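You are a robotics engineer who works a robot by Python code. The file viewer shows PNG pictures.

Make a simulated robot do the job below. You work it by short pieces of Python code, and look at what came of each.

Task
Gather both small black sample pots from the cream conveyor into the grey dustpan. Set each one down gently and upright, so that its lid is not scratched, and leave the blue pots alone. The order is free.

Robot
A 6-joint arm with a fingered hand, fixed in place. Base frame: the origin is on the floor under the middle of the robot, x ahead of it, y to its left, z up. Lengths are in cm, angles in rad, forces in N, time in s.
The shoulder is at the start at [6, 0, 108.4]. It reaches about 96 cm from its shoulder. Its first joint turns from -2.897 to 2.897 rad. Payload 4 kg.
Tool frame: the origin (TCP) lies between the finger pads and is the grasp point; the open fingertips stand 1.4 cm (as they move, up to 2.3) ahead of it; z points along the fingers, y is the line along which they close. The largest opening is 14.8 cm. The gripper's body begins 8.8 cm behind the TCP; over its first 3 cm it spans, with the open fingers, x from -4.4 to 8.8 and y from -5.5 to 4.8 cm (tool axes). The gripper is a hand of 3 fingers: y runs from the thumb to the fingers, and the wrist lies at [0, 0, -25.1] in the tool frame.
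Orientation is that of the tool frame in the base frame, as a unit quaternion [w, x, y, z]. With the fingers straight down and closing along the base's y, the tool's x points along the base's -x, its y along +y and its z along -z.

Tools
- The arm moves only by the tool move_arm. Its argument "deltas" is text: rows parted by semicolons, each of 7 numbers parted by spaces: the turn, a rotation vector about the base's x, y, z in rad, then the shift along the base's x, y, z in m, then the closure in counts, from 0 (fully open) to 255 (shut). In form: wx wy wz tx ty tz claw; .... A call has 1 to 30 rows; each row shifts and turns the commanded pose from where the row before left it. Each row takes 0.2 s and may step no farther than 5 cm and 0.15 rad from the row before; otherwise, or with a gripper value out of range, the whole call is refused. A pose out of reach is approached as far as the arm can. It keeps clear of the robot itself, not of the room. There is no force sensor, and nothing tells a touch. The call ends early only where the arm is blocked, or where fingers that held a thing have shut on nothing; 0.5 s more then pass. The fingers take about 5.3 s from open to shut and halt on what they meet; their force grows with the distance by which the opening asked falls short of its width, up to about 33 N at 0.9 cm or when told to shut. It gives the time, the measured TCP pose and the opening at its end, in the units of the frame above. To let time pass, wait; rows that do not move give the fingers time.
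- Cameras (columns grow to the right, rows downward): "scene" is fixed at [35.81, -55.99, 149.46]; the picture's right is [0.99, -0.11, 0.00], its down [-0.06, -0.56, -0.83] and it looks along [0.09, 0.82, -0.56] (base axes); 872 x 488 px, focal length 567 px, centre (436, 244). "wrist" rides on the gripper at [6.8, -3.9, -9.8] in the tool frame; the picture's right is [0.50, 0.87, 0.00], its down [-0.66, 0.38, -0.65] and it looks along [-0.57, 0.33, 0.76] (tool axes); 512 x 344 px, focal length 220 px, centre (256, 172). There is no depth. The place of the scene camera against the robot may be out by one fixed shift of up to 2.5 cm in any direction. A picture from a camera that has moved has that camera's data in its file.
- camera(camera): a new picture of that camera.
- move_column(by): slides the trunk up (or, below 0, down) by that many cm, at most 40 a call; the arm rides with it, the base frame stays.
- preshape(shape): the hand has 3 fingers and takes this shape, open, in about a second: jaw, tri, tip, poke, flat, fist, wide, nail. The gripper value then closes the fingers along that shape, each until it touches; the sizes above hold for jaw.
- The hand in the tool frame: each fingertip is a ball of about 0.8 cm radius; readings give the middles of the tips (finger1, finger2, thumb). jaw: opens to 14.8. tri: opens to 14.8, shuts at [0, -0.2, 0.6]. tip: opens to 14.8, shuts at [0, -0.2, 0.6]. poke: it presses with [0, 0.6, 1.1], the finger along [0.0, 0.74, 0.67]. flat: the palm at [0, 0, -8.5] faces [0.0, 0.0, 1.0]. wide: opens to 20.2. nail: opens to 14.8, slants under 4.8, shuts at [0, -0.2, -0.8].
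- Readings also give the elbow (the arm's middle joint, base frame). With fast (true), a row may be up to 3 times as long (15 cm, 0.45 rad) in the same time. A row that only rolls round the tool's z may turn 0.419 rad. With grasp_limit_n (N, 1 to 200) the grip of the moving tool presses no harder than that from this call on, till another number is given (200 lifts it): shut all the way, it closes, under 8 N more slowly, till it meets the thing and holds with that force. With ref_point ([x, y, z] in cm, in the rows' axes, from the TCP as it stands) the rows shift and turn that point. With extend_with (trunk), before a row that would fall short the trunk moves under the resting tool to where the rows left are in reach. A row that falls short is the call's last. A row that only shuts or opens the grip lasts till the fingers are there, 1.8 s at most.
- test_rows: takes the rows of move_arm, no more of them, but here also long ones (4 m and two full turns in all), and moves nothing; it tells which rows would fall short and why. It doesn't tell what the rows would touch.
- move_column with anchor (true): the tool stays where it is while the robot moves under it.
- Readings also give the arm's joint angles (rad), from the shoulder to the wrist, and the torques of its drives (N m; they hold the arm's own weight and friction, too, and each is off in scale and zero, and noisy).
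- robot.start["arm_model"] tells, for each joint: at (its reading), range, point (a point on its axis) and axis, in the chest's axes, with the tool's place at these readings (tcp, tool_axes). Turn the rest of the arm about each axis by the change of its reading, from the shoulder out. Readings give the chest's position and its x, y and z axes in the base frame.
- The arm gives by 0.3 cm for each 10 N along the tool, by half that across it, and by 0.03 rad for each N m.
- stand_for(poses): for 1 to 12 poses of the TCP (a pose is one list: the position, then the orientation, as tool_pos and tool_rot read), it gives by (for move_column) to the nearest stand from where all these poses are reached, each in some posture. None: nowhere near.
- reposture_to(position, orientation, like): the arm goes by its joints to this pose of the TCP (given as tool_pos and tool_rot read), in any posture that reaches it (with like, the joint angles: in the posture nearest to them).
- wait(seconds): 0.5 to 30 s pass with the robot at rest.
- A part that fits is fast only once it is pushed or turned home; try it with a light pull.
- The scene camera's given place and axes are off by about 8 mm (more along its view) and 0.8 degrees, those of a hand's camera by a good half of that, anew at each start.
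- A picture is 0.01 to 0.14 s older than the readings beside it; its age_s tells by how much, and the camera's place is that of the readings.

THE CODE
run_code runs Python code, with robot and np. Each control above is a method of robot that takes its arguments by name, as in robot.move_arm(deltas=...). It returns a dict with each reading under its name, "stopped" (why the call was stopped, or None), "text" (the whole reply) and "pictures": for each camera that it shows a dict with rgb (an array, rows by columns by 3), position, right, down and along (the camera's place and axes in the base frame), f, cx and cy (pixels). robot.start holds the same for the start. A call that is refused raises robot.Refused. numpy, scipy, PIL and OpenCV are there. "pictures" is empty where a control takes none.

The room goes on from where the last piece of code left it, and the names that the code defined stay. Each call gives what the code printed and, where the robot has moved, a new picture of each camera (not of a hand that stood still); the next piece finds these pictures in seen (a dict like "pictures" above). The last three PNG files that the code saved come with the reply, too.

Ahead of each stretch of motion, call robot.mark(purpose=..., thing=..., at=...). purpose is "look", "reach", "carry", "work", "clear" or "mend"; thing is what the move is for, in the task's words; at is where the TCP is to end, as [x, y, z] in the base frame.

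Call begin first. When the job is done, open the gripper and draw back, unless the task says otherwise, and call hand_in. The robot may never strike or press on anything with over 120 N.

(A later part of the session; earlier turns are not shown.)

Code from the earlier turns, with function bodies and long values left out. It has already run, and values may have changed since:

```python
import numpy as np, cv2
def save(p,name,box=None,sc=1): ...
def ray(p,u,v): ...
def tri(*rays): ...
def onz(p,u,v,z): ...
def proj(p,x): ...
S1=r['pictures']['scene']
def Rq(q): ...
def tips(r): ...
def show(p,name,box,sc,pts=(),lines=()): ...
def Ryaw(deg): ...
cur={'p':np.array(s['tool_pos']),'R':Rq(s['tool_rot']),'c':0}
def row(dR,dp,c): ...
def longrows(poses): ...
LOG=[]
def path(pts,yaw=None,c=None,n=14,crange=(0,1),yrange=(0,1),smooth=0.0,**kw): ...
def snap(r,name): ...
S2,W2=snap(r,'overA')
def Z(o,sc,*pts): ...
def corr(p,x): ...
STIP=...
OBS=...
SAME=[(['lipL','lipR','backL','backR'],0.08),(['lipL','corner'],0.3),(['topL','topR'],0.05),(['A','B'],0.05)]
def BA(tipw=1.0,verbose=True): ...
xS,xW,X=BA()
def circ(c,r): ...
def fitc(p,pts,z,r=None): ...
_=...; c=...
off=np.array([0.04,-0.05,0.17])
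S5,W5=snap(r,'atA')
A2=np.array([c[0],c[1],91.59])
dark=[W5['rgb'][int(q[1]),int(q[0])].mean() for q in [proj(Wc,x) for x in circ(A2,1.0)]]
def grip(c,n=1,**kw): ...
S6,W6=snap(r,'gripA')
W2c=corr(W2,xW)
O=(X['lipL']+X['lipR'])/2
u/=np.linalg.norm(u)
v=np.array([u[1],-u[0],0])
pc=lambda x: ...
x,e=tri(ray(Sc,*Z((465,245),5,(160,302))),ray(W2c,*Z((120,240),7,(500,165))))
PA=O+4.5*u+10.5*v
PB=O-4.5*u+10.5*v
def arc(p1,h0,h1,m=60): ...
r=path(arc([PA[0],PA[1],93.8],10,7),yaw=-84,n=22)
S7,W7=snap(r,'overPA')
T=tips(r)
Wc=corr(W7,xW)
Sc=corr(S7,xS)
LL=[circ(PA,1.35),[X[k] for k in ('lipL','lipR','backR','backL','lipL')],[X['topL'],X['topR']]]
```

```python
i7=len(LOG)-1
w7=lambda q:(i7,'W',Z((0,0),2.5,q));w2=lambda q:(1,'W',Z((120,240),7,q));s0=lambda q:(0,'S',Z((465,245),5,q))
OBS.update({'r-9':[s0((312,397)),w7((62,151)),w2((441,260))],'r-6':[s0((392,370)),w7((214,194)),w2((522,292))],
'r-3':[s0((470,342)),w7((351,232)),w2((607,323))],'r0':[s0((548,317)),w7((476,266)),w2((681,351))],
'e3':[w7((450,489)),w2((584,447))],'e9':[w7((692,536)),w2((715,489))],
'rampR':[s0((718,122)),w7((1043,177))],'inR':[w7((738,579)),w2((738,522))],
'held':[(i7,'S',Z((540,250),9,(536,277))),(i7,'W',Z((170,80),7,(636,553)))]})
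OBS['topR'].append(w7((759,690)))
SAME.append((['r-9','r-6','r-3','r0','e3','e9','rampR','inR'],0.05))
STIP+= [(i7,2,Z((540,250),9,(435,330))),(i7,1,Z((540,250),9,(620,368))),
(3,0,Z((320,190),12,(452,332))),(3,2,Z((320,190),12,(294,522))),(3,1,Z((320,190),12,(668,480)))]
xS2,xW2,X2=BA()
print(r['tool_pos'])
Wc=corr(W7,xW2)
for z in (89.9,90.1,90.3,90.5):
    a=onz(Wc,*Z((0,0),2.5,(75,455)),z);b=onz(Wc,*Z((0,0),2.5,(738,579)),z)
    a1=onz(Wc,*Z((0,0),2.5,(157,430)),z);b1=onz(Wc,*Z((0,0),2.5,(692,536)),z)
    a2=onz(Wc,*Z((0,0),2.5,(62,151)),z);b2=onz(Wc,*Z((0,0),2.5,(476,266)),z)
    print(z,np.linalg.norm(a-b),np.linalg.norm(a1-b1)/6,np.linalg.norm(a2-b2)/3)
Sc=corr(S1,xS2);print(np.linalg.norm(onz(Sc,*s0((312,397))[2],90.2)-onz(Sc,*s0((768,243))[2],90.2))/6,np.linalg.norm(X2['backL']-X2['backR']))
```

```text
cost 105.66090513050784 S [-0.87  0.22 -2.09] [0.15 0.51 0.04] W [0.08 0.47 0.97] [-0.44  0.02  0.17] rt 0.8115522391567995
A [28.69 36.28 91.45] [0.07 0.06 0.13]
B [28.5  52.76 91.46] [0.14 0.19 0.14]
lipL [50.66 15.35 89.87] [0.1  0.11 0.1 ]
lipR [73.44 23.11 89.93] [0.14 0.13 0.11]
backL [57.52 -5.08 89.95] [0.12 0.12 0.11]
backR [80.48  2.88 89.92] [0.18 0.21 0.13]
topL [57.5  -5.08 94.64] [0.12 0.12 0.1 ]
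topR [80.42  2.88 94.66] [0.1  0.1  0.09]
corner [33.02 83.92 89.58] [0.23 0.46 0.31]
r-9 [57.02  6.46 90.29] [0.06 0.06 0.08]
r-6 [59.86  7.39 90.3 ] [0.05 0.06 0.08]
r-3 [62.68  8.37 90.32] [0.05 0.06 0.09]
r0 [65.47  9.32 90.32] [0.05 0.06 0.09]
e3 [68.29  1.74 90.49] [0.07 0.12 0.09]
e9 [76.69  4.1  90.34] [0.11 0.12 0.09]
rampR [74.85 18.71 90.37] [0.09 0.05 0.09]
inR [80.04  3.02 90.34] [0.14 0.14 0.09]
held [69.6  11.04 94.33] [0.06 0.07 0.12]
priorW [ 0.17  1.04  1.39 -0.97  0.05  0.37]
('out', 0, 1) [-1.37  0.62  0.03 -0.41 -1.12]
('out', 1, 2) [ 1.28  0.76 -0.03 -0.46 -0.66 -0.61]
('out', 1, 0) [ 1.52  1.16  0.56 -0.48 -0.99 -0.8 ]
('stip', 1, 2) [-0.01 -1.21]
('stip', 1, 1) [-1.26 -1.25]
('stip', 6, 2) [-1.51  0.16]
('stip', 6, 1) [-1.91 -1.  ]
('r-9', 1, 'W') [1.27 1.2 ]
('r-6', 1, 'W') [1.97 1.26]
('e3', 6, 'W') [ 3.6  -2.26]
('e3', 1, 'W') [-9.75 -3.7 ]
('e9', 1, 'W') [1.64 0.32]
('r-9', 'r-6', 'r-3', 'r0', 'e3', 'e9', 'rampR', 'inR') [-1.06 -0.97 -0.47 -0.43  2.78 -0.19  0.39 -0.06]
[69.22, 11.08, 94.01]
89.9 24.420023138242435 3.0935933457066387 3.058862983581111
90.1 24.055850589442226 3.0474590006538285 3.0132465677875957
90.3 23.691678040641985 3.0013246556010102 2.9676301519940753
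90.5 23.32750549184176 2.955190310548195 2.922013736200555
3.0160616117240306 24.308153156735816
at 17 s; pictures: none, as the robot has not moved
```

```python
OBS['e3']=[w7((537,504)),w2((584,447))]
xS2,xW2,X2=BA()
# pot in the hand: compare before and after closing
for nm,W,top,bot in [('before',W5,[(394,498),(420,578),(492,638),(590,658),(682,645),(755,595),(791,517),(778,432),(418,418)],[(450,295),(512,245),(600,223),(688,245),(745,303)]),
                  ('held',W6,[(440,535),(455,610),(520,672),(615,698),(708,692),(788,650),(832,570),(824,490)],[(500,320),(558,282),(650,268),(735,297)])]:
    Wc=corr(W,xW2)
    for z in (91.4,91.6,91.8,92.0): print(nm,z,fitc(Wc,Z((170,80),7,*top),z)[0],fitc(Wc,Z((170,80),7,*bot),z-1.85,1.36)[0])
a=np.hstack([S5['rgb'][222:250,345:383],S6['rgb'][222:250,345:383]]);save(a,'a.png',None,18)
```

```text
cost 32.52690218117928 S [-0.69  0.26 -2.1 ] [0.17 0.42 0.04] W [0.05 0.47 0.95] [-0.43  0.18  0.04] rt 0.8078962731984898
A [28.69 36.3  91.43] [0.07 0.06 0.13]
B [28.46 52.83 91.44] [0.14 0.19 0.14]
lipL [50.72 15.43 89.82] [0.1  0.11 0.1 ]
lipR [73.51 23.25 89.88] [0.14 0.13 0.11]
backL [57.61 -5.02 89.9 ] [0.11 0.12 0.11]
backR [80.53  2.92 89.87] [0.18 0.21 0.13]
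topL [57.59 -5.04 94.61] [0.12 0.12 0.1 ]
topR [80.48  2.91 94.64] [0.1  0.1  0.09]
corner [32.94 84.14 89.49] [0.23 0.47 0.31]
r-9 [57.01  6.42 90.25] [0.06 0.06 0.08]
r-6 [59.85  7.35 90.25] [0.05 0.06 0.08]
r-3 [62.68  8.34 90.27] [0.05 0.06 0.09]
r0 [65.48  9.29 90.27] [0.05 0.06 0.09]
e3 [71.12  2.19 90.26] [0.08 0.12 0.09]
e9 [76.79  4.06 90.26] [0.11 0.12 0.09]
rampR [74.89 18.75 90.29] [0.09 0.05 0.09]
inR [80.17  2.99 90.27] [0.14 0.14 0.09]
held [69.61 11.02 94.32] [0.06 0.07 0.12]
priorW [ 0.1   1.05  1.36 -0.95  0.39  0.09]
('out', 0, 1) [-1.42  0.4   0.34 -0.63 -0.92]
('out', 1, 2) [ 1.22  0.66 -0.15 -0.54 -0.67 -0.55]
('out', 1, 0) [ 1.68  1.32  0.68 -0.41 -0.98 -0.84]
('stip', 0, 0) [1.21 1.26]
('stip', 1, 2) [-0.02 -1.27]
('stip', 1, 1) [-1.29 -1.31]
('stip', 6, 2) [-1.66  0.06]
('stip', 6, 1) [-2.05 -1.09]
('topR', 1, 'W') [-1.33  0.03]
before 91.4 [31.55 33.79  1.51] [31.48 33.85  1.4 ]
before 91.6 [31.42 33.86  1.48] [31.39 33.89  1.4 ]
before 91.8 [31.29 33.92  1.45] [31.31 33.93  1.4 ]
before 92.0 [31.16 33.98  1.42] [31.23 33.97  1.4 ]
held 91.4 [32.07 33.93  1.53] [31.9  33.96  1.4 ]
held 91.6 [31.92 33.99  1.5 ] [31.81 34.    1.4 ]
held 91.8 [31.78 34.05  1.47] [31.72 34.04  1.4 ]
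held 92.0 [31.63 34.11  1.44] [31.63 34.08  1.4 ]
at 17 s; pictures: a.png
```

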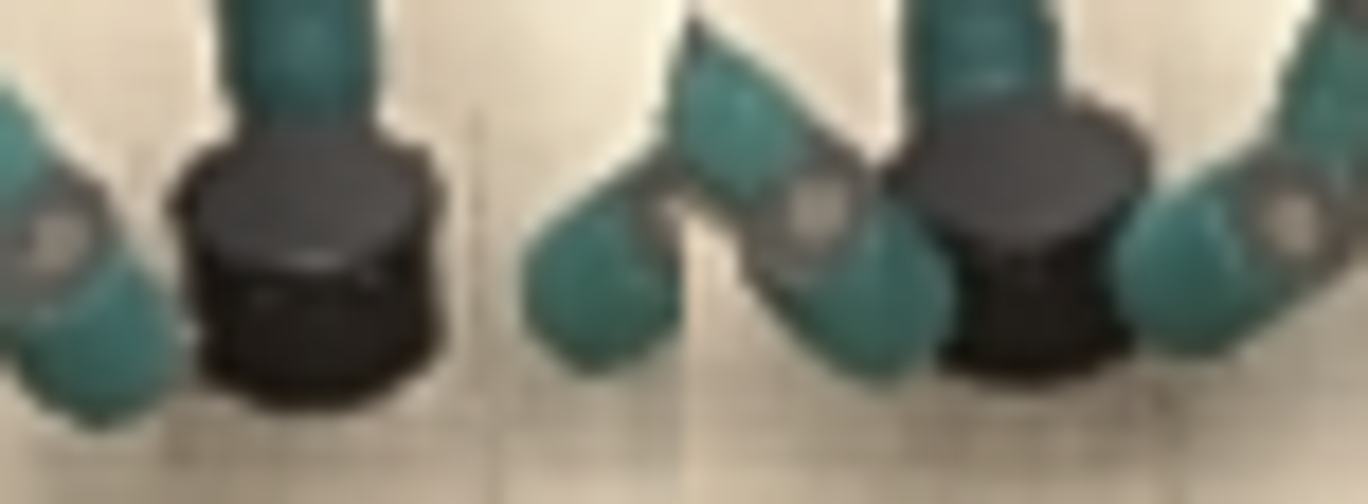

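```python
xS,xW,X=xS2,xW2,X2
r=path([[cur['p'][0]+0.1,cur['p'][1]-0.05,91.5]],n=8)
S8,W8=snap(r,'atPA');T=tips(r)
save(np.hstack([W7['rgb'][90:200,200:320],W8['rgb'][90:200,200:320]]),'a.png',None,6)
show(S8,'b.png',(540,250,660,340),9)
```

```text
t: 18.7
tool_pos: [69.39, 10.99, 91.9]
tool_rot: [0.001, 0.669, 0.743, -0.001]
gripper_width: 2.39
shape: jaw
fingertips: [[1.8, 1.03, 0.51], [-1.76, 0.98, 0.46], [-0.09, -1.69, 0.57]]
joint angles: [-0.171, 0.976, 0.0, 1.045, -0.372, 1.323, -0.304]
joint torques: [0.15, -19.8, -0.08, -5.94, 0.09, -0.2, -0.11]
elbow: [40.16, 5.73, 127.41]
joints allow a turn about the tool's z of: [3.316, -2.618]
trunk travel left (down, up): [-51.5, 7.5]
chest position: [0.02, 0.11, 108.38]
chest axes: [[1.0, 0.0, -0.0005], [0.0, 1.0, -0.0005], [0.0005, 0.0005, 1.0]]
at 19 s; pictures: scene, wrist, a.png, b.png
```

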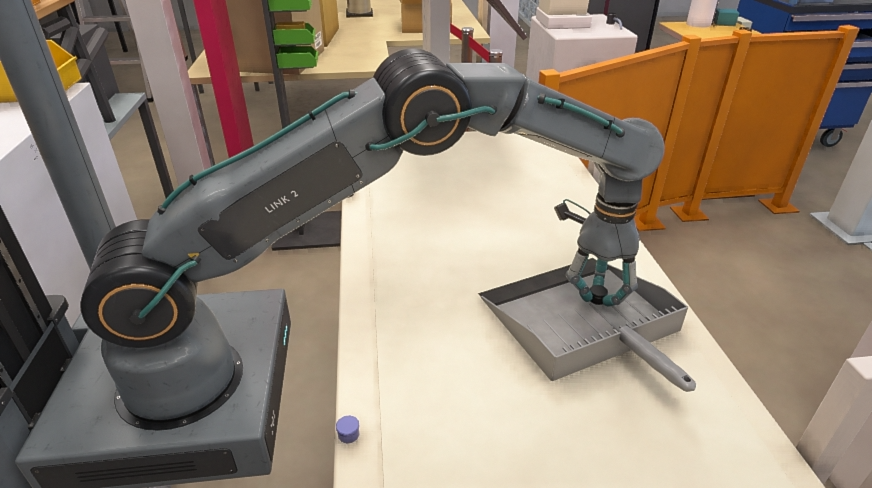

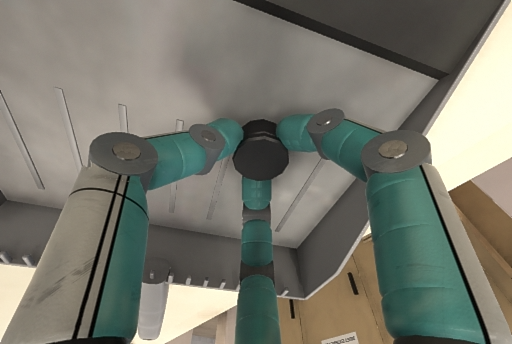

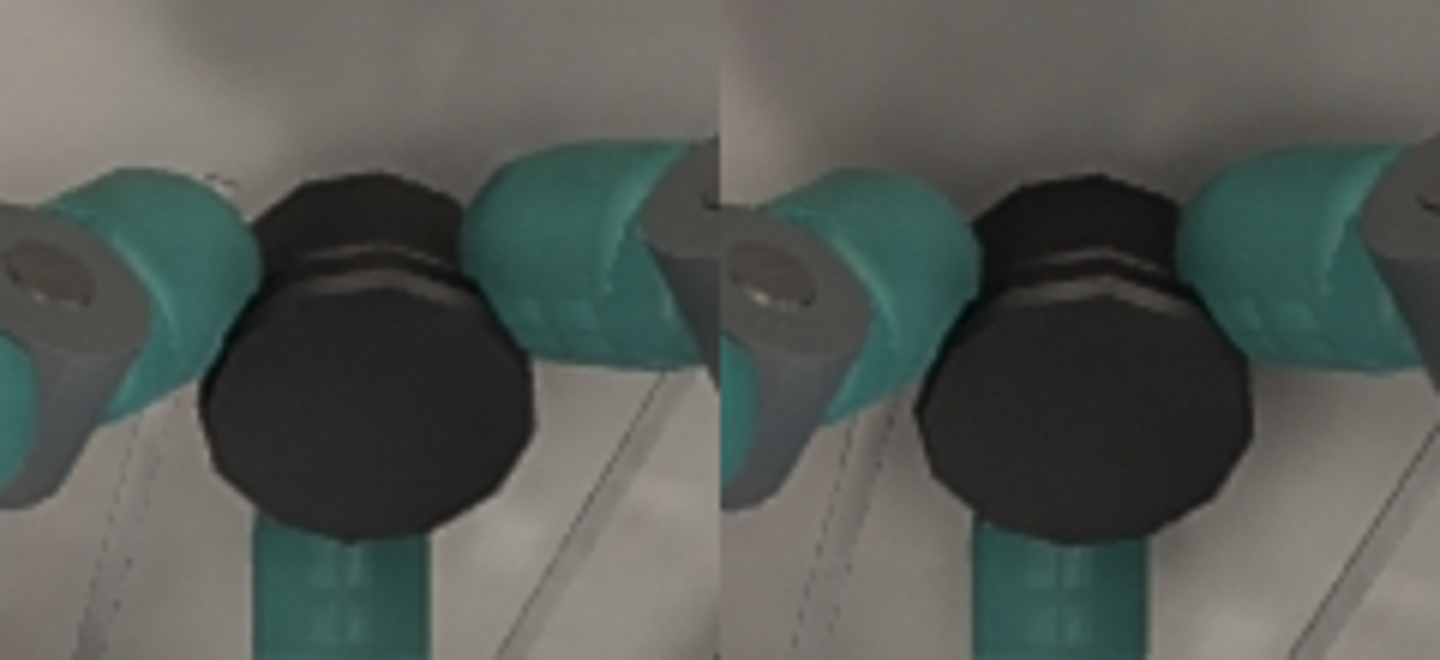

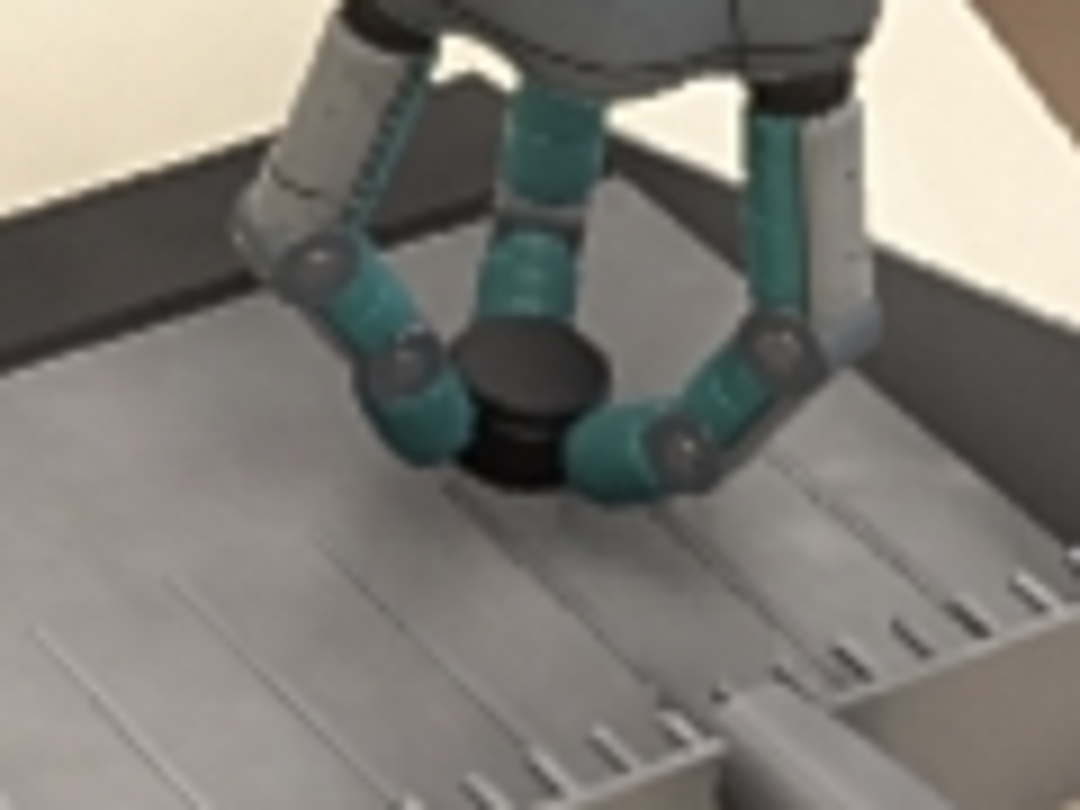

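```python
robot.mark(purpose='clear',thing='first black sample pot',at=[69.4,11.0,91.9])
r=grip(172)
S9,W9=snap(r,'relA')
show(W9,'a.png',(170,80,350,230),6)
show(S9,'b.png',(540,250,660,340),9)
```

```text
t: 19.8
tool_pos: [69.49, 11.11, 91.71]
tool_rot: [0.001, 0.669, 0.743, -0.001]
gripper_width: 4.84
shape: jaw
fingertips: [[2.63, 1.53, 0.55], [-2.71, 1.64, 0.57], [0.07, -3.17, 0.64]]
joint angles: [-0.171, 0.981, 0.0, 1.042, -0.374, 1.321, -0.304]
joint torques: [1.01, -23.53, -0.02, -7.23, -0.04, -0.05, -0.1]
elbow: [40.34, 5.66, 127.06]
joints allow a turn about the tool's z of: [3.316, -2.618]
trunk travel left (down, up): [-51.5, 7.5]
chest position: [0.06, 0.12, 108.36]
chest axes: [[1.0, 0.0, -0.0009], [0.0, 1.0, -0.0007], [0.0009, 0.0007, 1.0]]
at 20 s; pictures: scene, wrist, a.png, b.png
```

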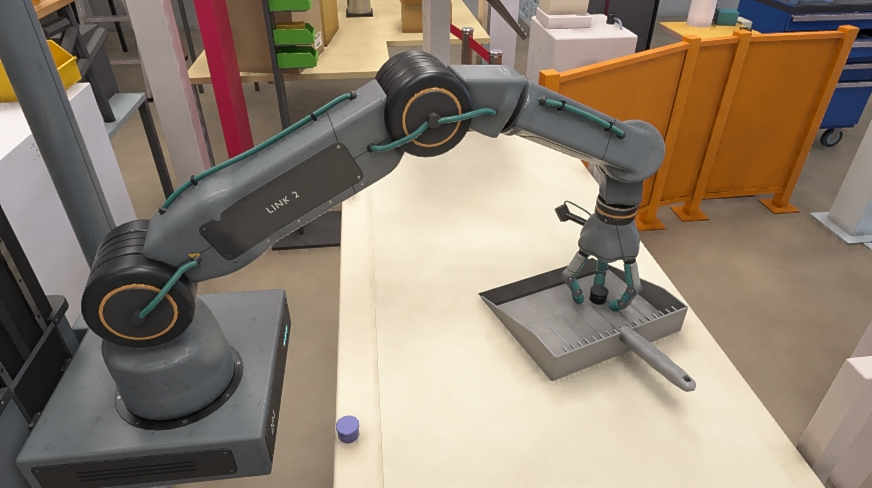

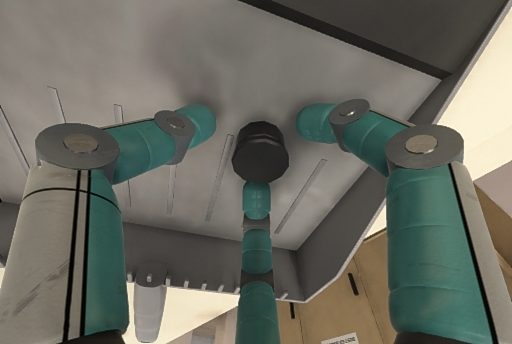

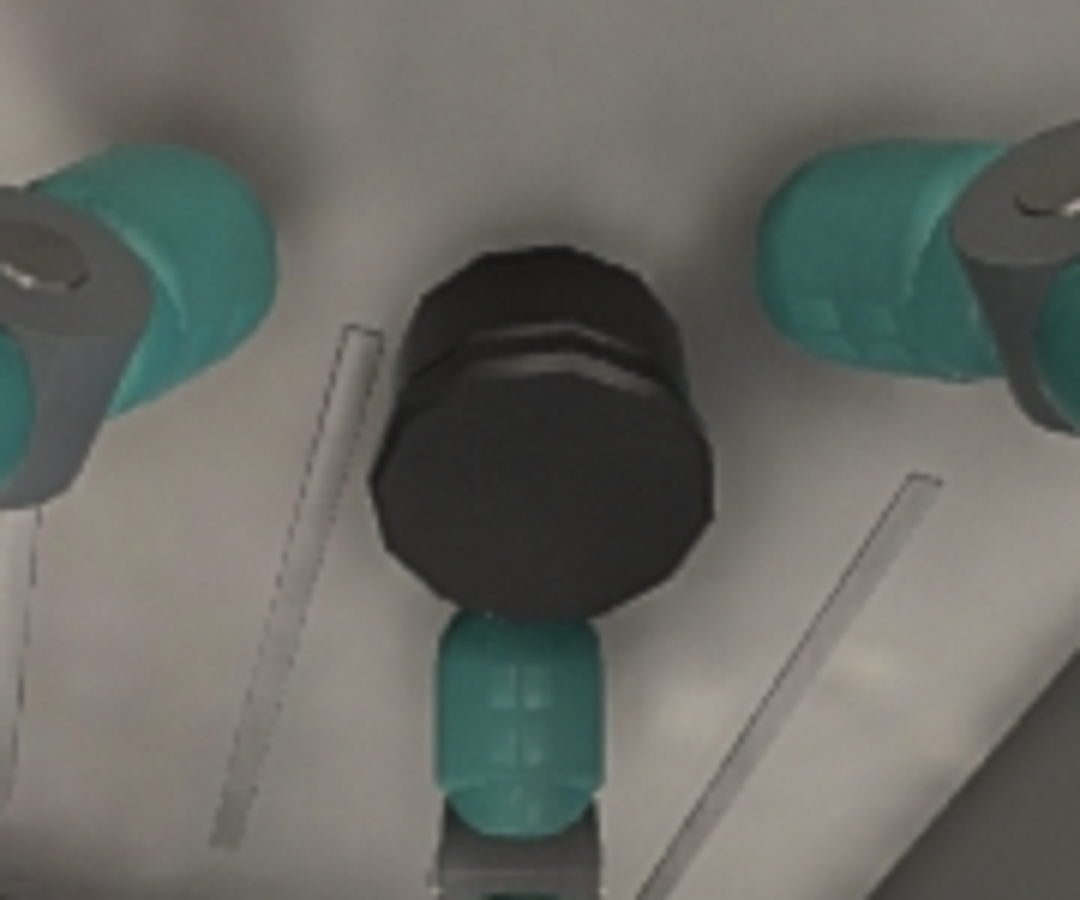

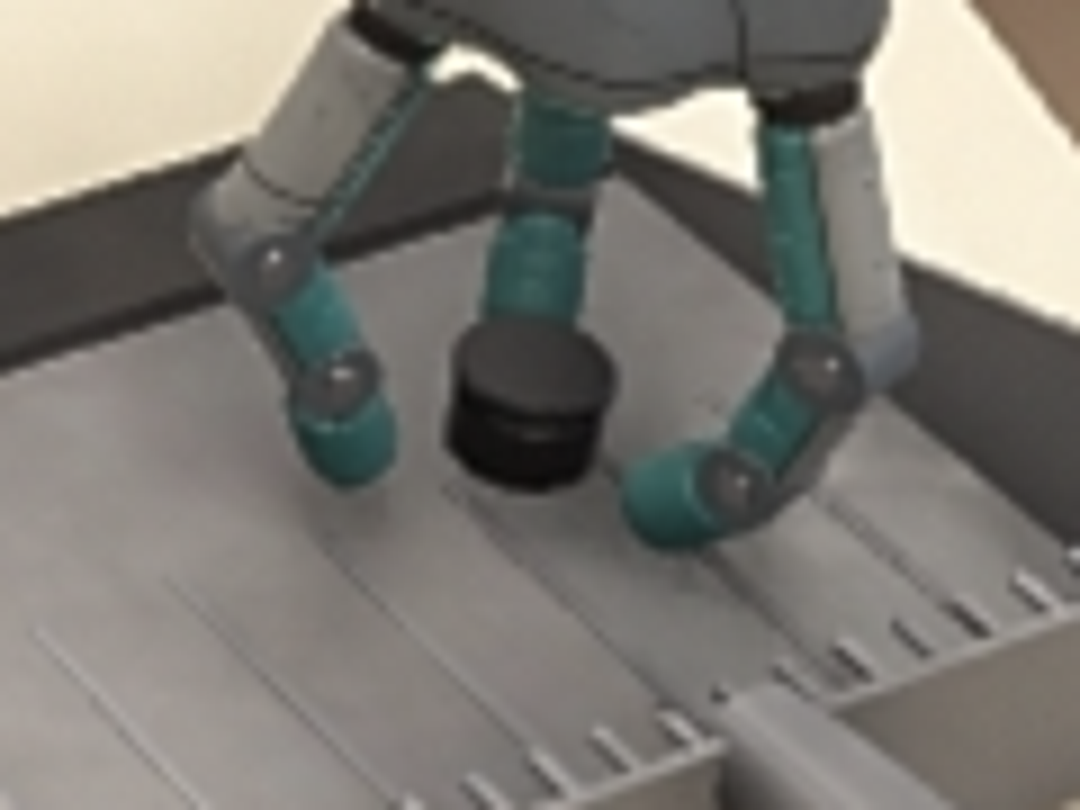

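```python
robot.mark(purpose='reach',thing='second black sample pot',at=[28.35,52.8,91.5])
pts=arc([28.3,52.85,94.1],13,9,200)
print([ (q-cur['p']) for q in pts[4:24:4]])
r=path(pts,yaw=-55,n=24,yrange=(0.12,0.95))
S10,W10=snap(r,'overB');T=tips(r)
Wc=corr(W10,xW);Sc=corr(S10,xS)
B=np.array([28.35,52.8,91.6])
LL=[circ(B,1.45),circ(B-[0,0,1.85],1.35)]
show(Wc,'a.png',(170,70,350,220),7,T,LL)
show(Sc,'b.png',(305,140,385,210),12,T,LL)
```

```text
[array([-0.01,  0.01,  0.96]), array([-0.04,  0.04,  1.71]), array([-0.1 ,  0.11,  2.43]), array([-0.22,  0.23,  3.12]), array([-0.41,  0.42,  3.78])]
t: 25.7
tool_pos: [28.16, 52.87, 94.13]
tool_rot: [0.002, 0.462, 0.887, -0.001]
gripper_width: 4.84
shape: jaw
fingertips: [[2.63, 1.53, 0.55], [-2.71, 1.64, 0.57], [0.07, -3.17, 0.64]]
joint angles: [-1.173, 0.756, 0.0, 1.431, -0.307, 1.121, 0.264]
joint torques: [1.17, -20.07, -0.06, -7.25, 0.01, -0.07, -0.19]
elbow: [17.43, 27.15, 134.43]
joints allow a turn about the tool's z of: [2.618, -3.142]
trunk travel left (down, up): [-51.5, 7.5]
chest position: [0.08, 0.13, 108.48]
chest axes: [[1.0, 0.0, 0.0], [0.0, 1.0, -0.0016], [0.0, 0.0016, 1.0]]
at 26 s; pictures: scene, wrist, a.png, b.png
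```

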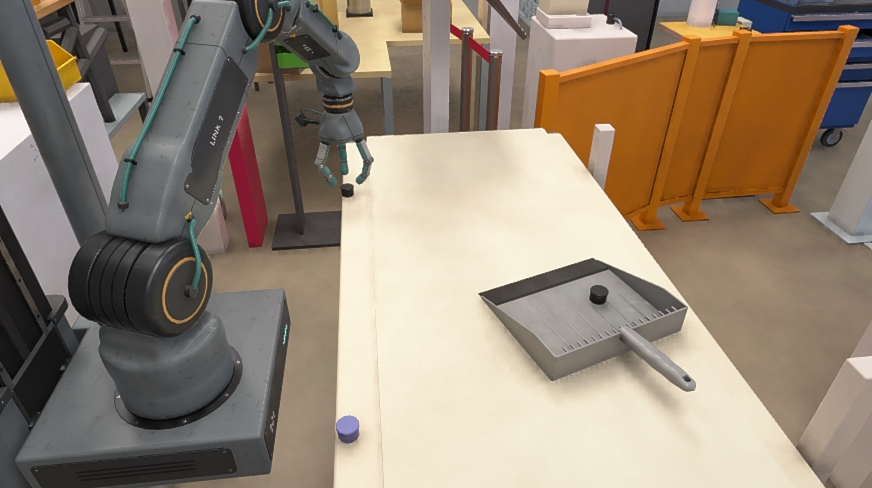

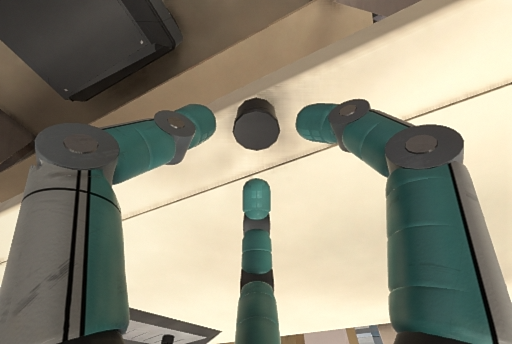

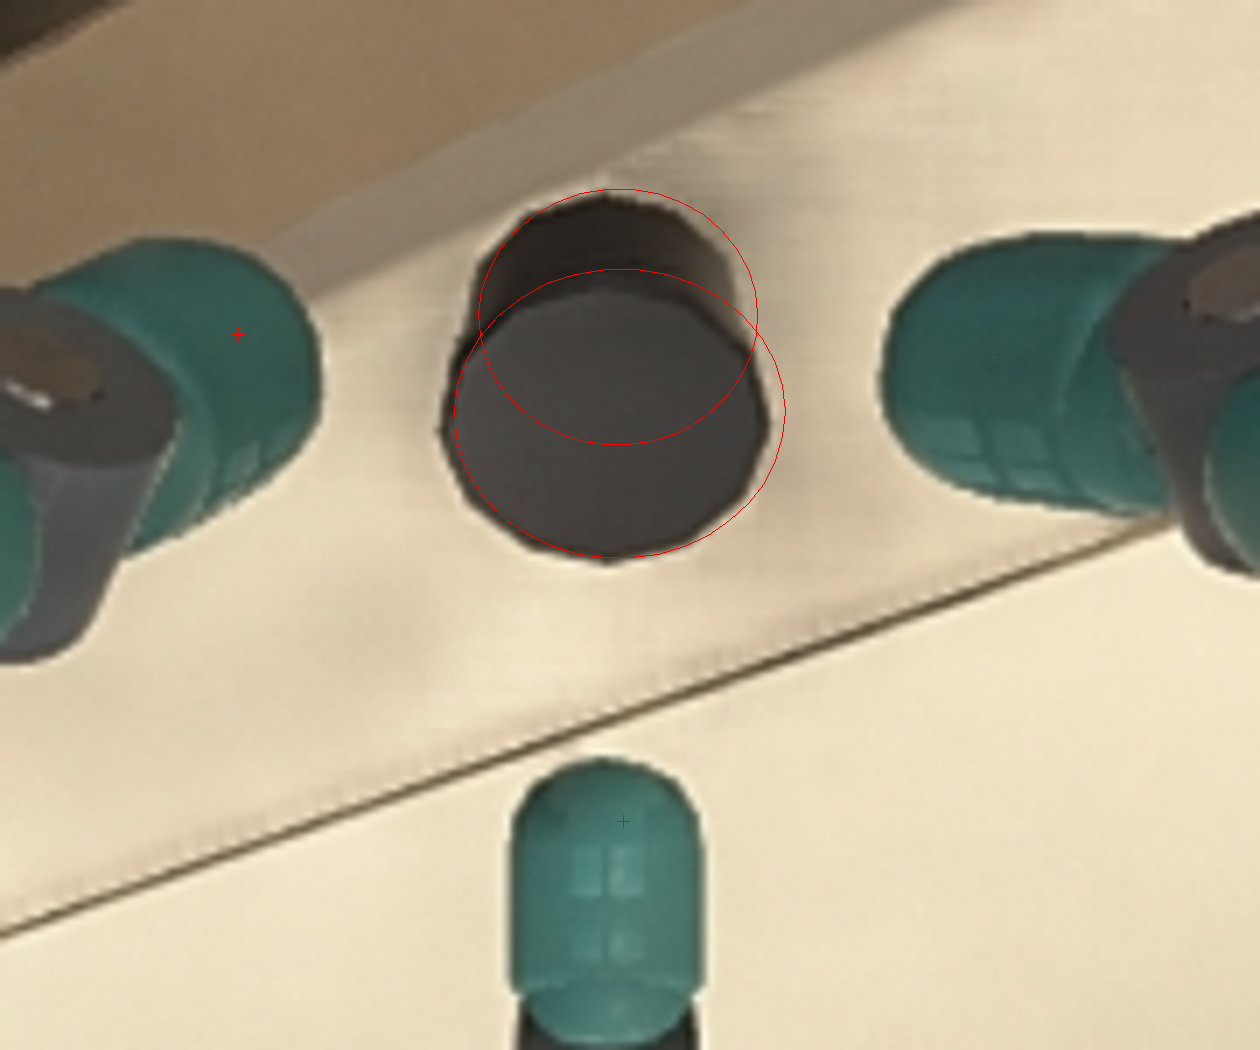

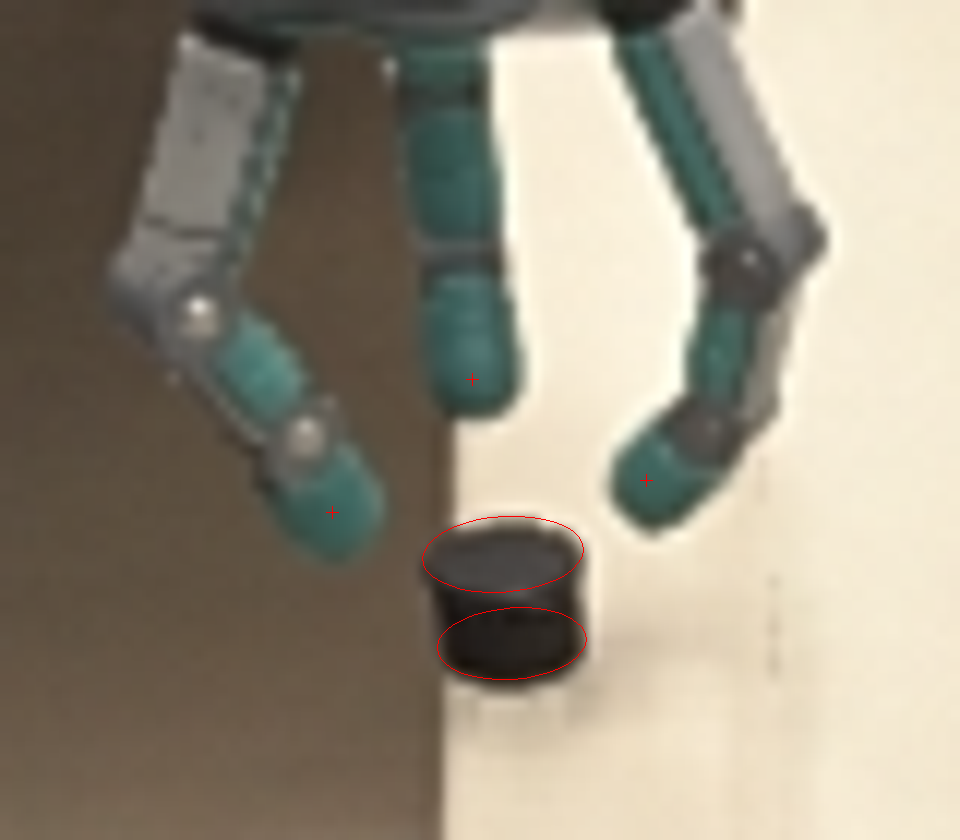

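```python
c,_=fitc(Wc,Z((170,70),7,(438,430),(465,500),(525,548),(608,564),(690,545),(750,492),(770,422),(748,348),(455,358)),91.6);print(c,_)
off=np.array(r['tool_pos'])-cur['p']
r=path([np.array([c[0]-0.08,c[1]+0.03,91.5])-off],c=180,n=6,grasp_limit_n=8)
S11,W11=snap(r,'atB')
Wc=corr(W11,xW);B=np.array([c[0],c[1],91.6])
dark=[W11['rgb'][int(q[1]),int(q[0])].mean() for q in [proj(Wc,x) for x in circ(B,1.0)]];print(max(dark))
if max(dark)<110:
    r=grip(255,grasp_limit_n=8)
S12,W12=snap(r,'gripB')
save(np.vstack([np.hstack([W5['rgb'][90:200,200:320],W6['rgb'][90:200,200:320]]),np.hstack([W11['rgb'][90:200,200:320],W12['rgb'][90:200,200:320]])]),'a.png',None,5)
save(np.hstack([S11['rgb'][172:204,328:368],S12['rgb'][172:204,328:368]]),'b.png',None,16)
```

```text
[28.36 52.65  1.46] [ 0.01  0.    0.   -0.02  0.    0.01 -0.   -0.   -0.  ]
t: 27.3
tool_pos: [28.41, 52.48, 91.82]
tool_rot: [0.002, 0.462, 0.887, -0.002]
gripper_width: 4.24
shape: jaw
fingertips: [[2.48, 1.59, 0.55], [-2.52, 1.52, 0.59], [-0.01, -2.93, 0.63]]
joint angles: [-1.166, 0.784, 0.0, 1.461, -0.286, 1.051, 0.278]
joint torques: [0.48, -20.8, -0.1, -6.35, -0.03, -0.14, -0.05]
elbow: [17.7, 27.65, 133.39]
joints allow a turn about the tool's z of: [2.618, -3.142]
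trunk travel left (down, up): [-51.5, 7.5]
chest position: [0.08, 0.13, 108.48]
chest axes: [[1.0, 0.0, 0.0], [0.0, 1.0, -0.0015], [0.0, 0.0015, 1.0]]
68.33333333333333
t: 28.5
tool_pos: [28.37, 52.52, 91.81]
tool_rot: [0.002, 0.462, 0.887, -0.001]
gripper_width: 2.41
shape: jaw
fingertips: [[1.91, 1.2, 0.6], [-1.65, 1.03, 0.63], [0.04, -1.97, 0.69]]
joint angles: [-1.168, 0.785, 0.0, 1.461, -0.286, 1.049, 0.279]
joint torques: [1.0, -20.55, -0.14, -6.33, -0.1, -0.09, -0.08]
elbow: [17.7, 27.65, 133.39]
joints allow a turn about the tool's z of: [2.618, -3.142]
trunk travel left (down, up): [-51.5, 7.5]
chest position: [0.08, 0.13, 108.47]
chest axes: [[1.0, 0.0, 0.0], [0.0, 1.0, -0.0016], [0.0, 0.0016, 1.0]]
at 29 s; pictures: scene, wrist, a.png, b.png
```

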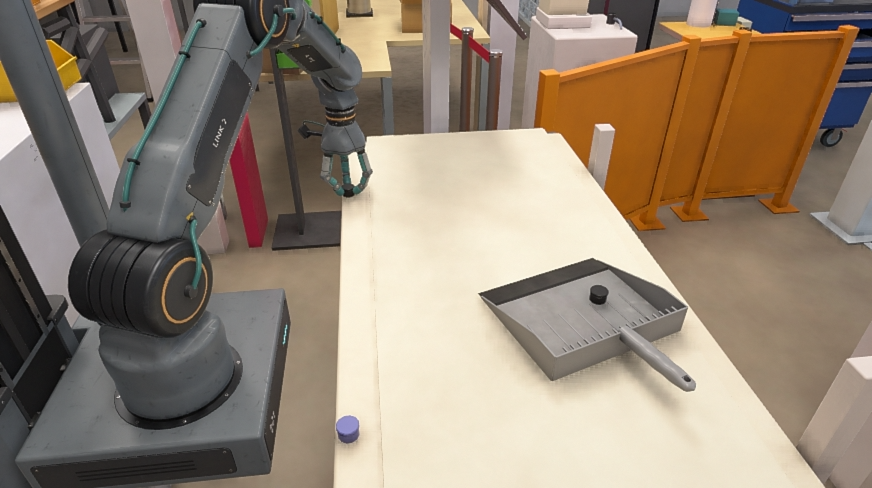

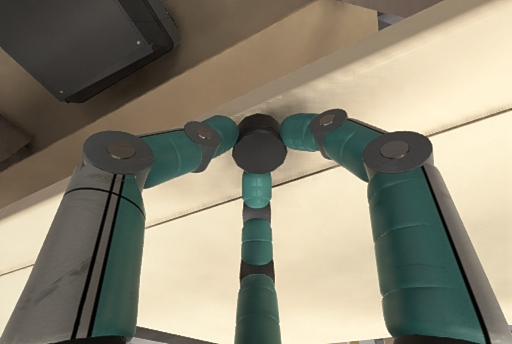

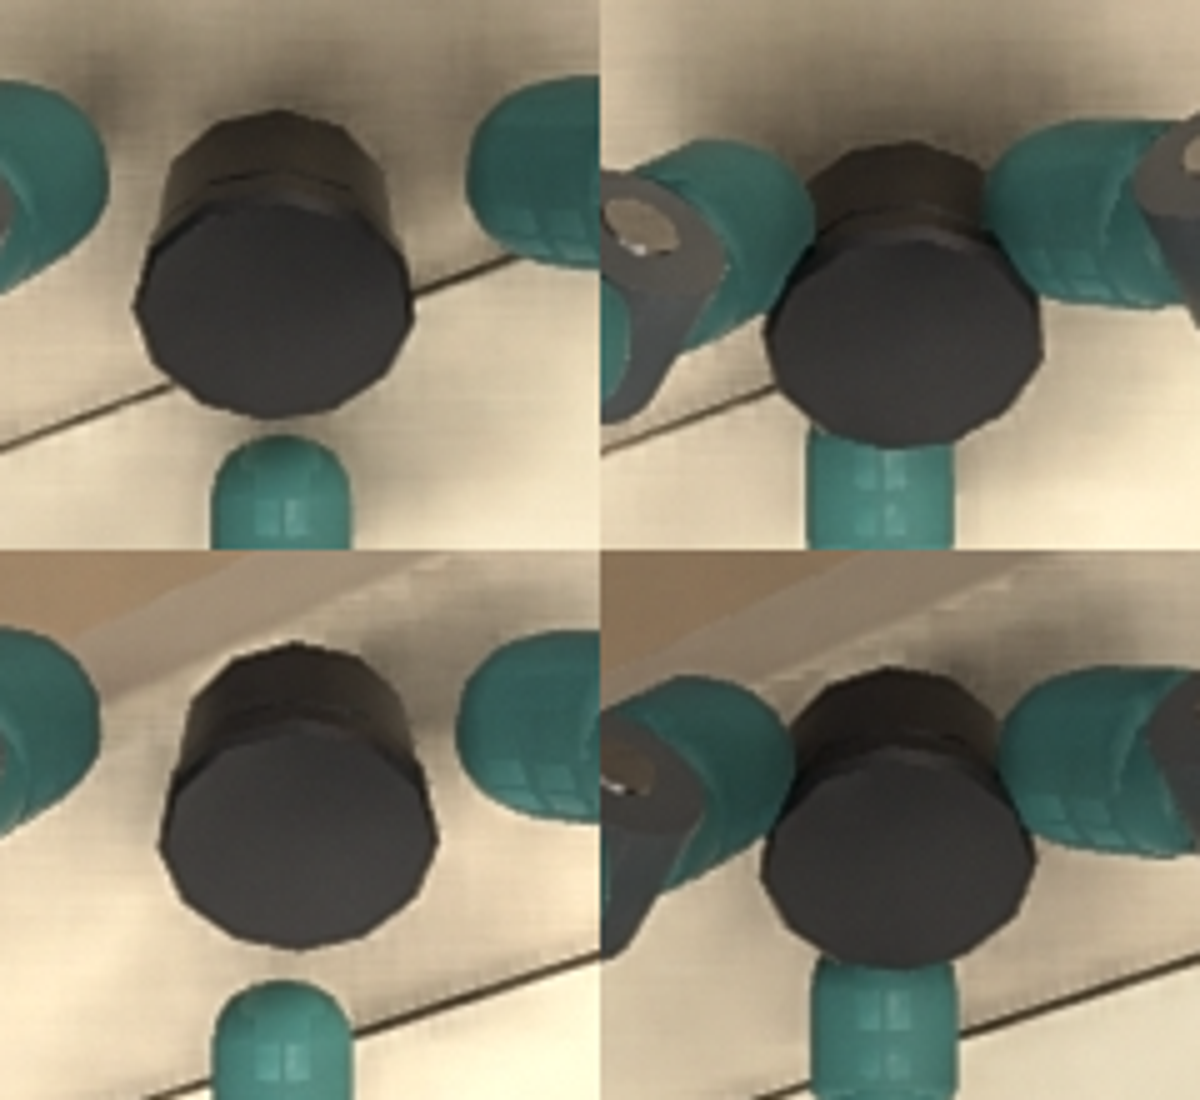

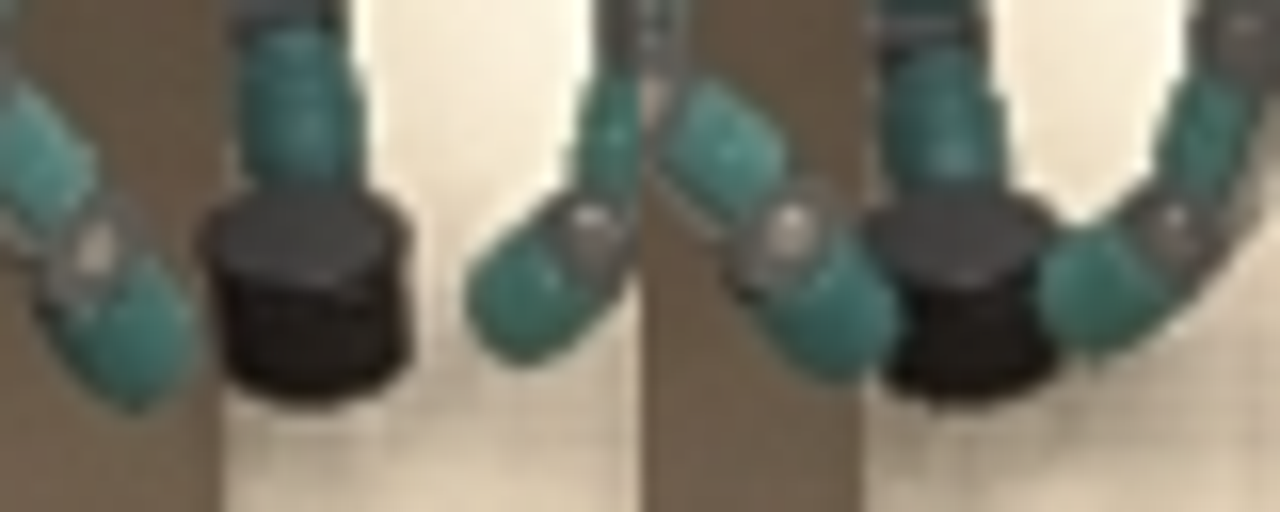

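```python
Wn=robot.camera(camera='wrist')['pictures']['wrist'];Sn=robot.camera(camera='scene')['pictures']['scene']
save(np.hstack([W12['rgb'][90:200,200:320],Wn['rgb'][90:200,200:320]]),'a.png',None,6)
save(np.hstack([S12['rgb'][172:204,328:368],Sn['rgb'][172:204,328:368]]),'b.png',None,16)
```

```text
at 29 s; pictures: a.png, b.png
```

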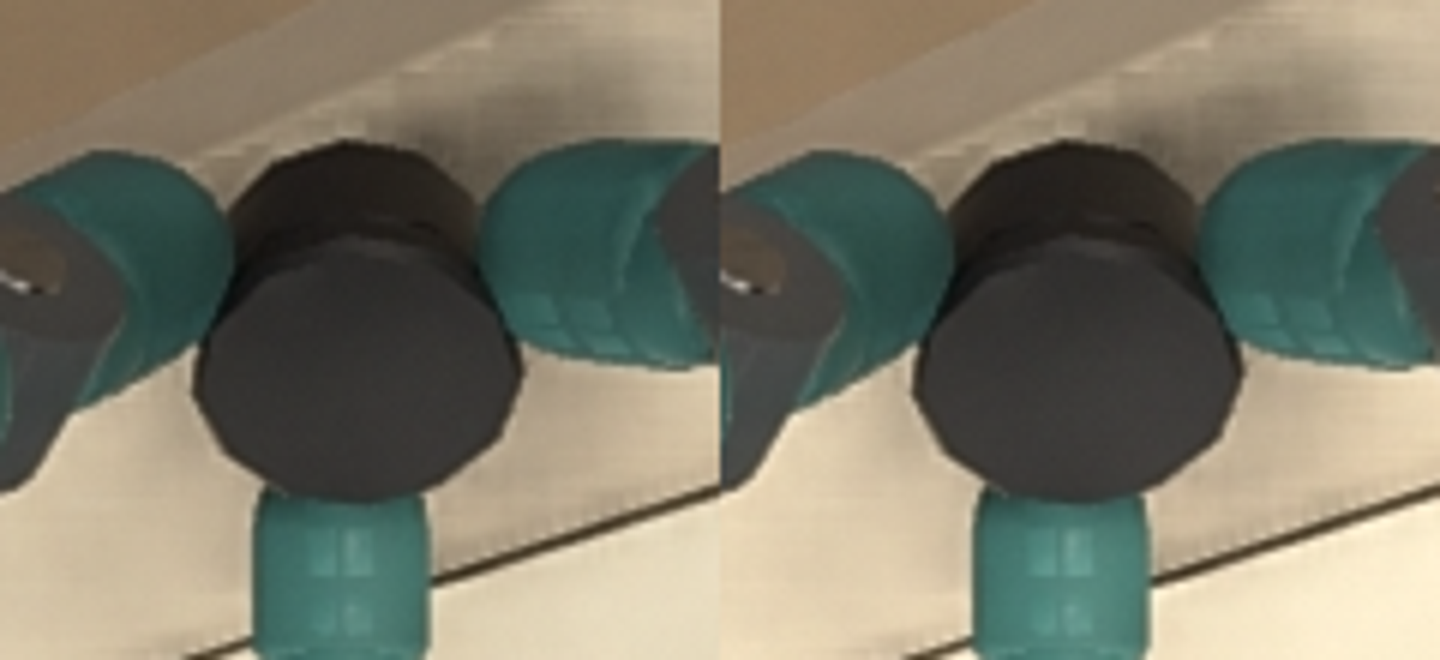

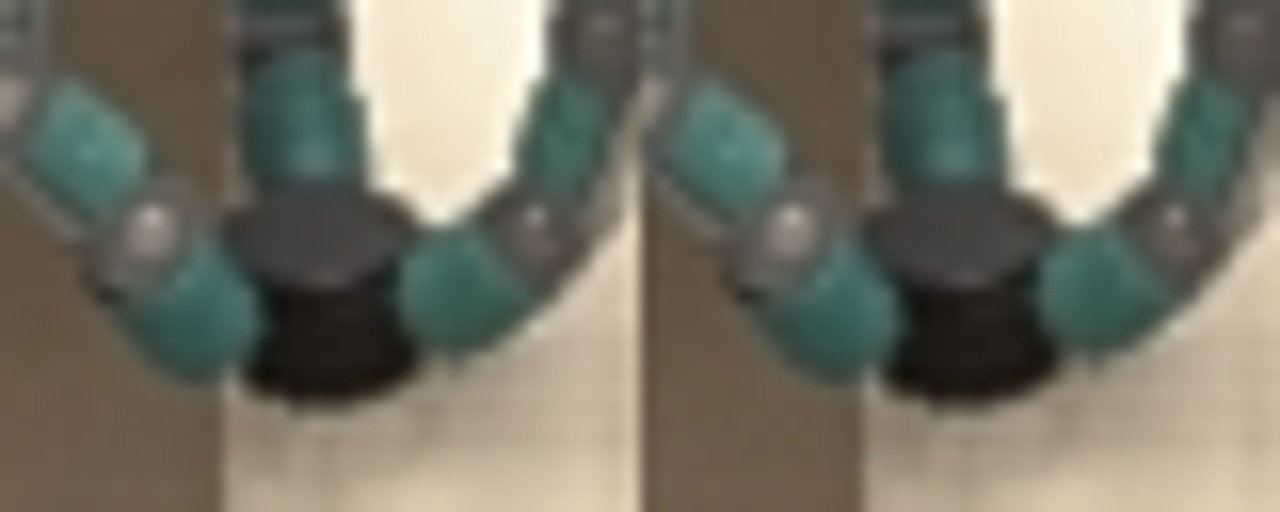

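```python
robot.mark(purpose='carry',thing='second black sample pot',at=[61.1,8.05,92.2])
r=path(arc([61.0,8.05,94.0],8,6,200),yaw=-80,n=25)
S13,W13=snap(r,'overPB');T=tips(r)
save(np.hstack([W7['rgb'][90:200,200:320],W12['rgb'][90:200,200:320],W13['rgb'][90:200,200:320]]),'a.png',None,4)
show(corr(S13,xS),'b.png',(505,255,625,345),9,T)
```

```text
t: 34.6
tool_pos: [60.88, 7.82, 94.24]
tool_rot: [0.002, 0.642, 0.767, 0.001]
gripper_width: 2.21
shape: jaw
fingertips: [[1.84, 1.02, 0.56], [-1.78, 1.02, 0.68], [0.04, -2.0, 0.7]]
joint angles: [-0.143, 0.71, 0.0, 1.525, -0.288, 1.056, -0.316]
joint torques: [0.17, -19.9, -0.09, -6.38, -0.01, -0.12, 0.01]
elbow: [34.23, 3.85, 135.69]
joints allow a turn about the tool's z of: [3.316, -2.618]
trunk travel left (down, up): [-51.5, 7.5]
chest position: [0.07, 0.14, 108.31]
chest axes: [[1.0, 0.0, -0.0007], [0.0, 1.0, -0.0006], [0.0007, 0.0006, 1.0]]
at 35 s; pictures: scene, wrist, a.png, b.png
```

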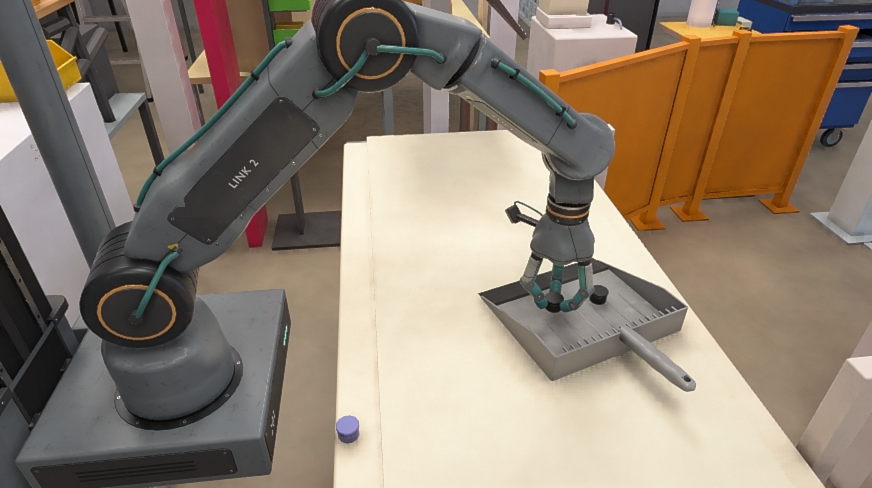

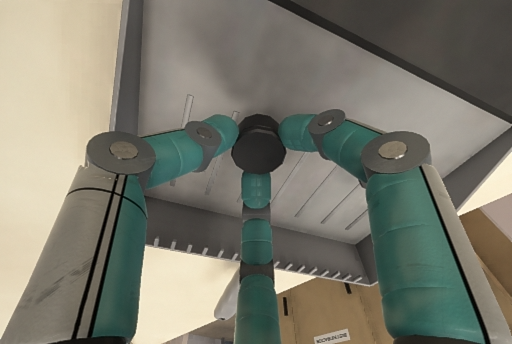

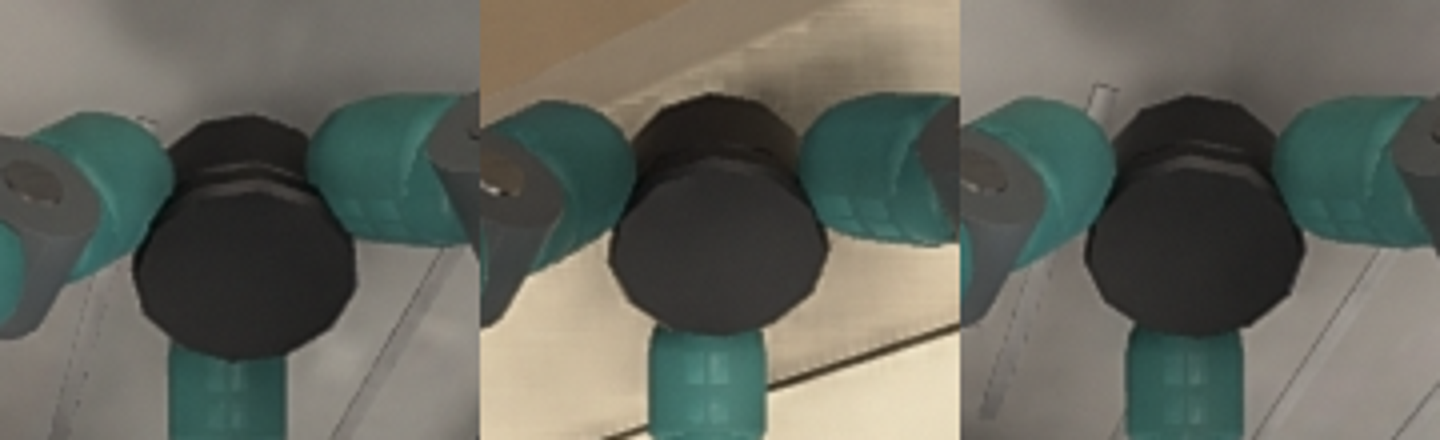

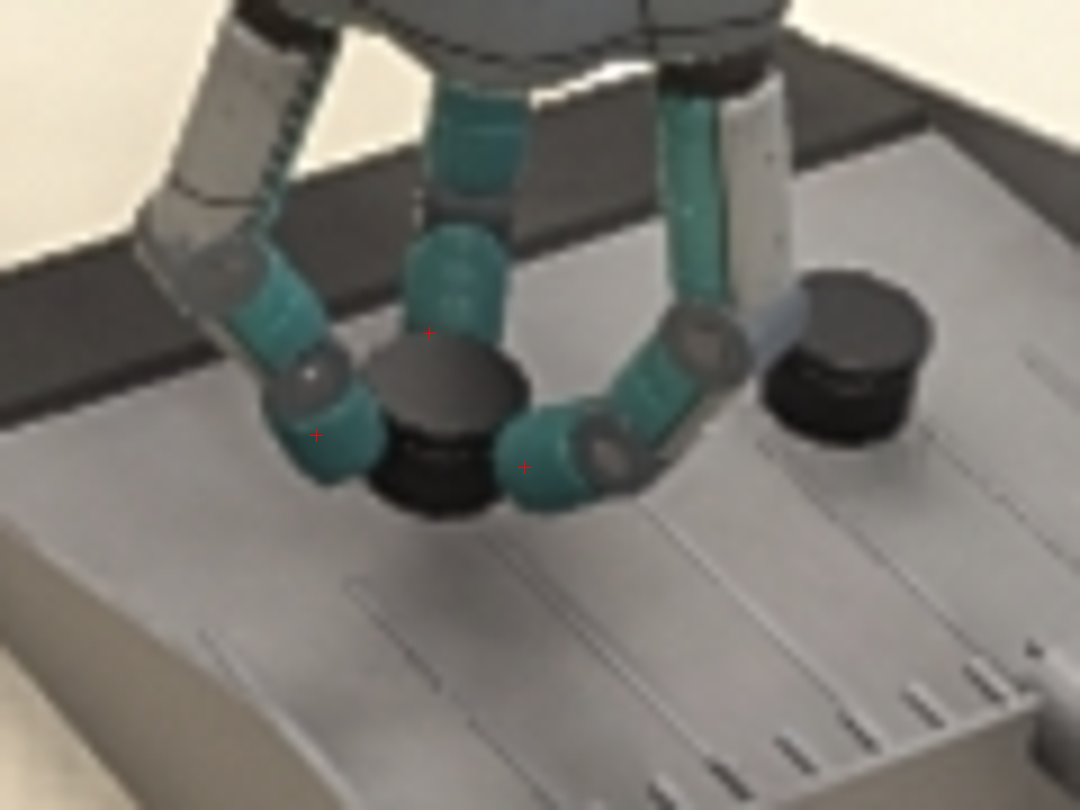

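```python
r=path([[61.05,8.1,91.95]],n=8)
S14,W14=snap(r,'atPB')
save(np.hstack([W13['rgb'][90:200,200:320],W14['rgb'][90:200,200:320]]),'a.png',None,6)
show(S14,'b.png',(505,255,625,345),9)
```

```text
t: 36.5
tool_pos: [61.05, 7.99, 92.26]
tool_rot: [0.002, 0.642, 0.767, 0.001]
gripper_width: 2.22
shape: jaw
fingertips: [[1.84, 1.02, 0.56], [-1.78, 1.02, 0.68], [0.04, -2.0, 0.7]]
joint angles: [-0.145, 0.74, 0.0, 1.534, -0.272, 1.009, -0.302]
joint torques: [0.26, -19.24, 0.21, -6.01, -0.09, -0.08, -0.04]
elbow: [34.81, 4.21, 134.94]
joints allow a turn about the tool's z of: [3.316, -2.618]
trunk travel left (down, up): [-51.5, 7.5]
chest position: [0.07, 0.13, 108.31]
chest axes: [[1.0, 0.0, -0.0006], [0.0, 1.0, -0.0006], [0.0006, 0.0006, 1.0]]
at 36 s; pictures: scene, wrist, a.png, b.png
```

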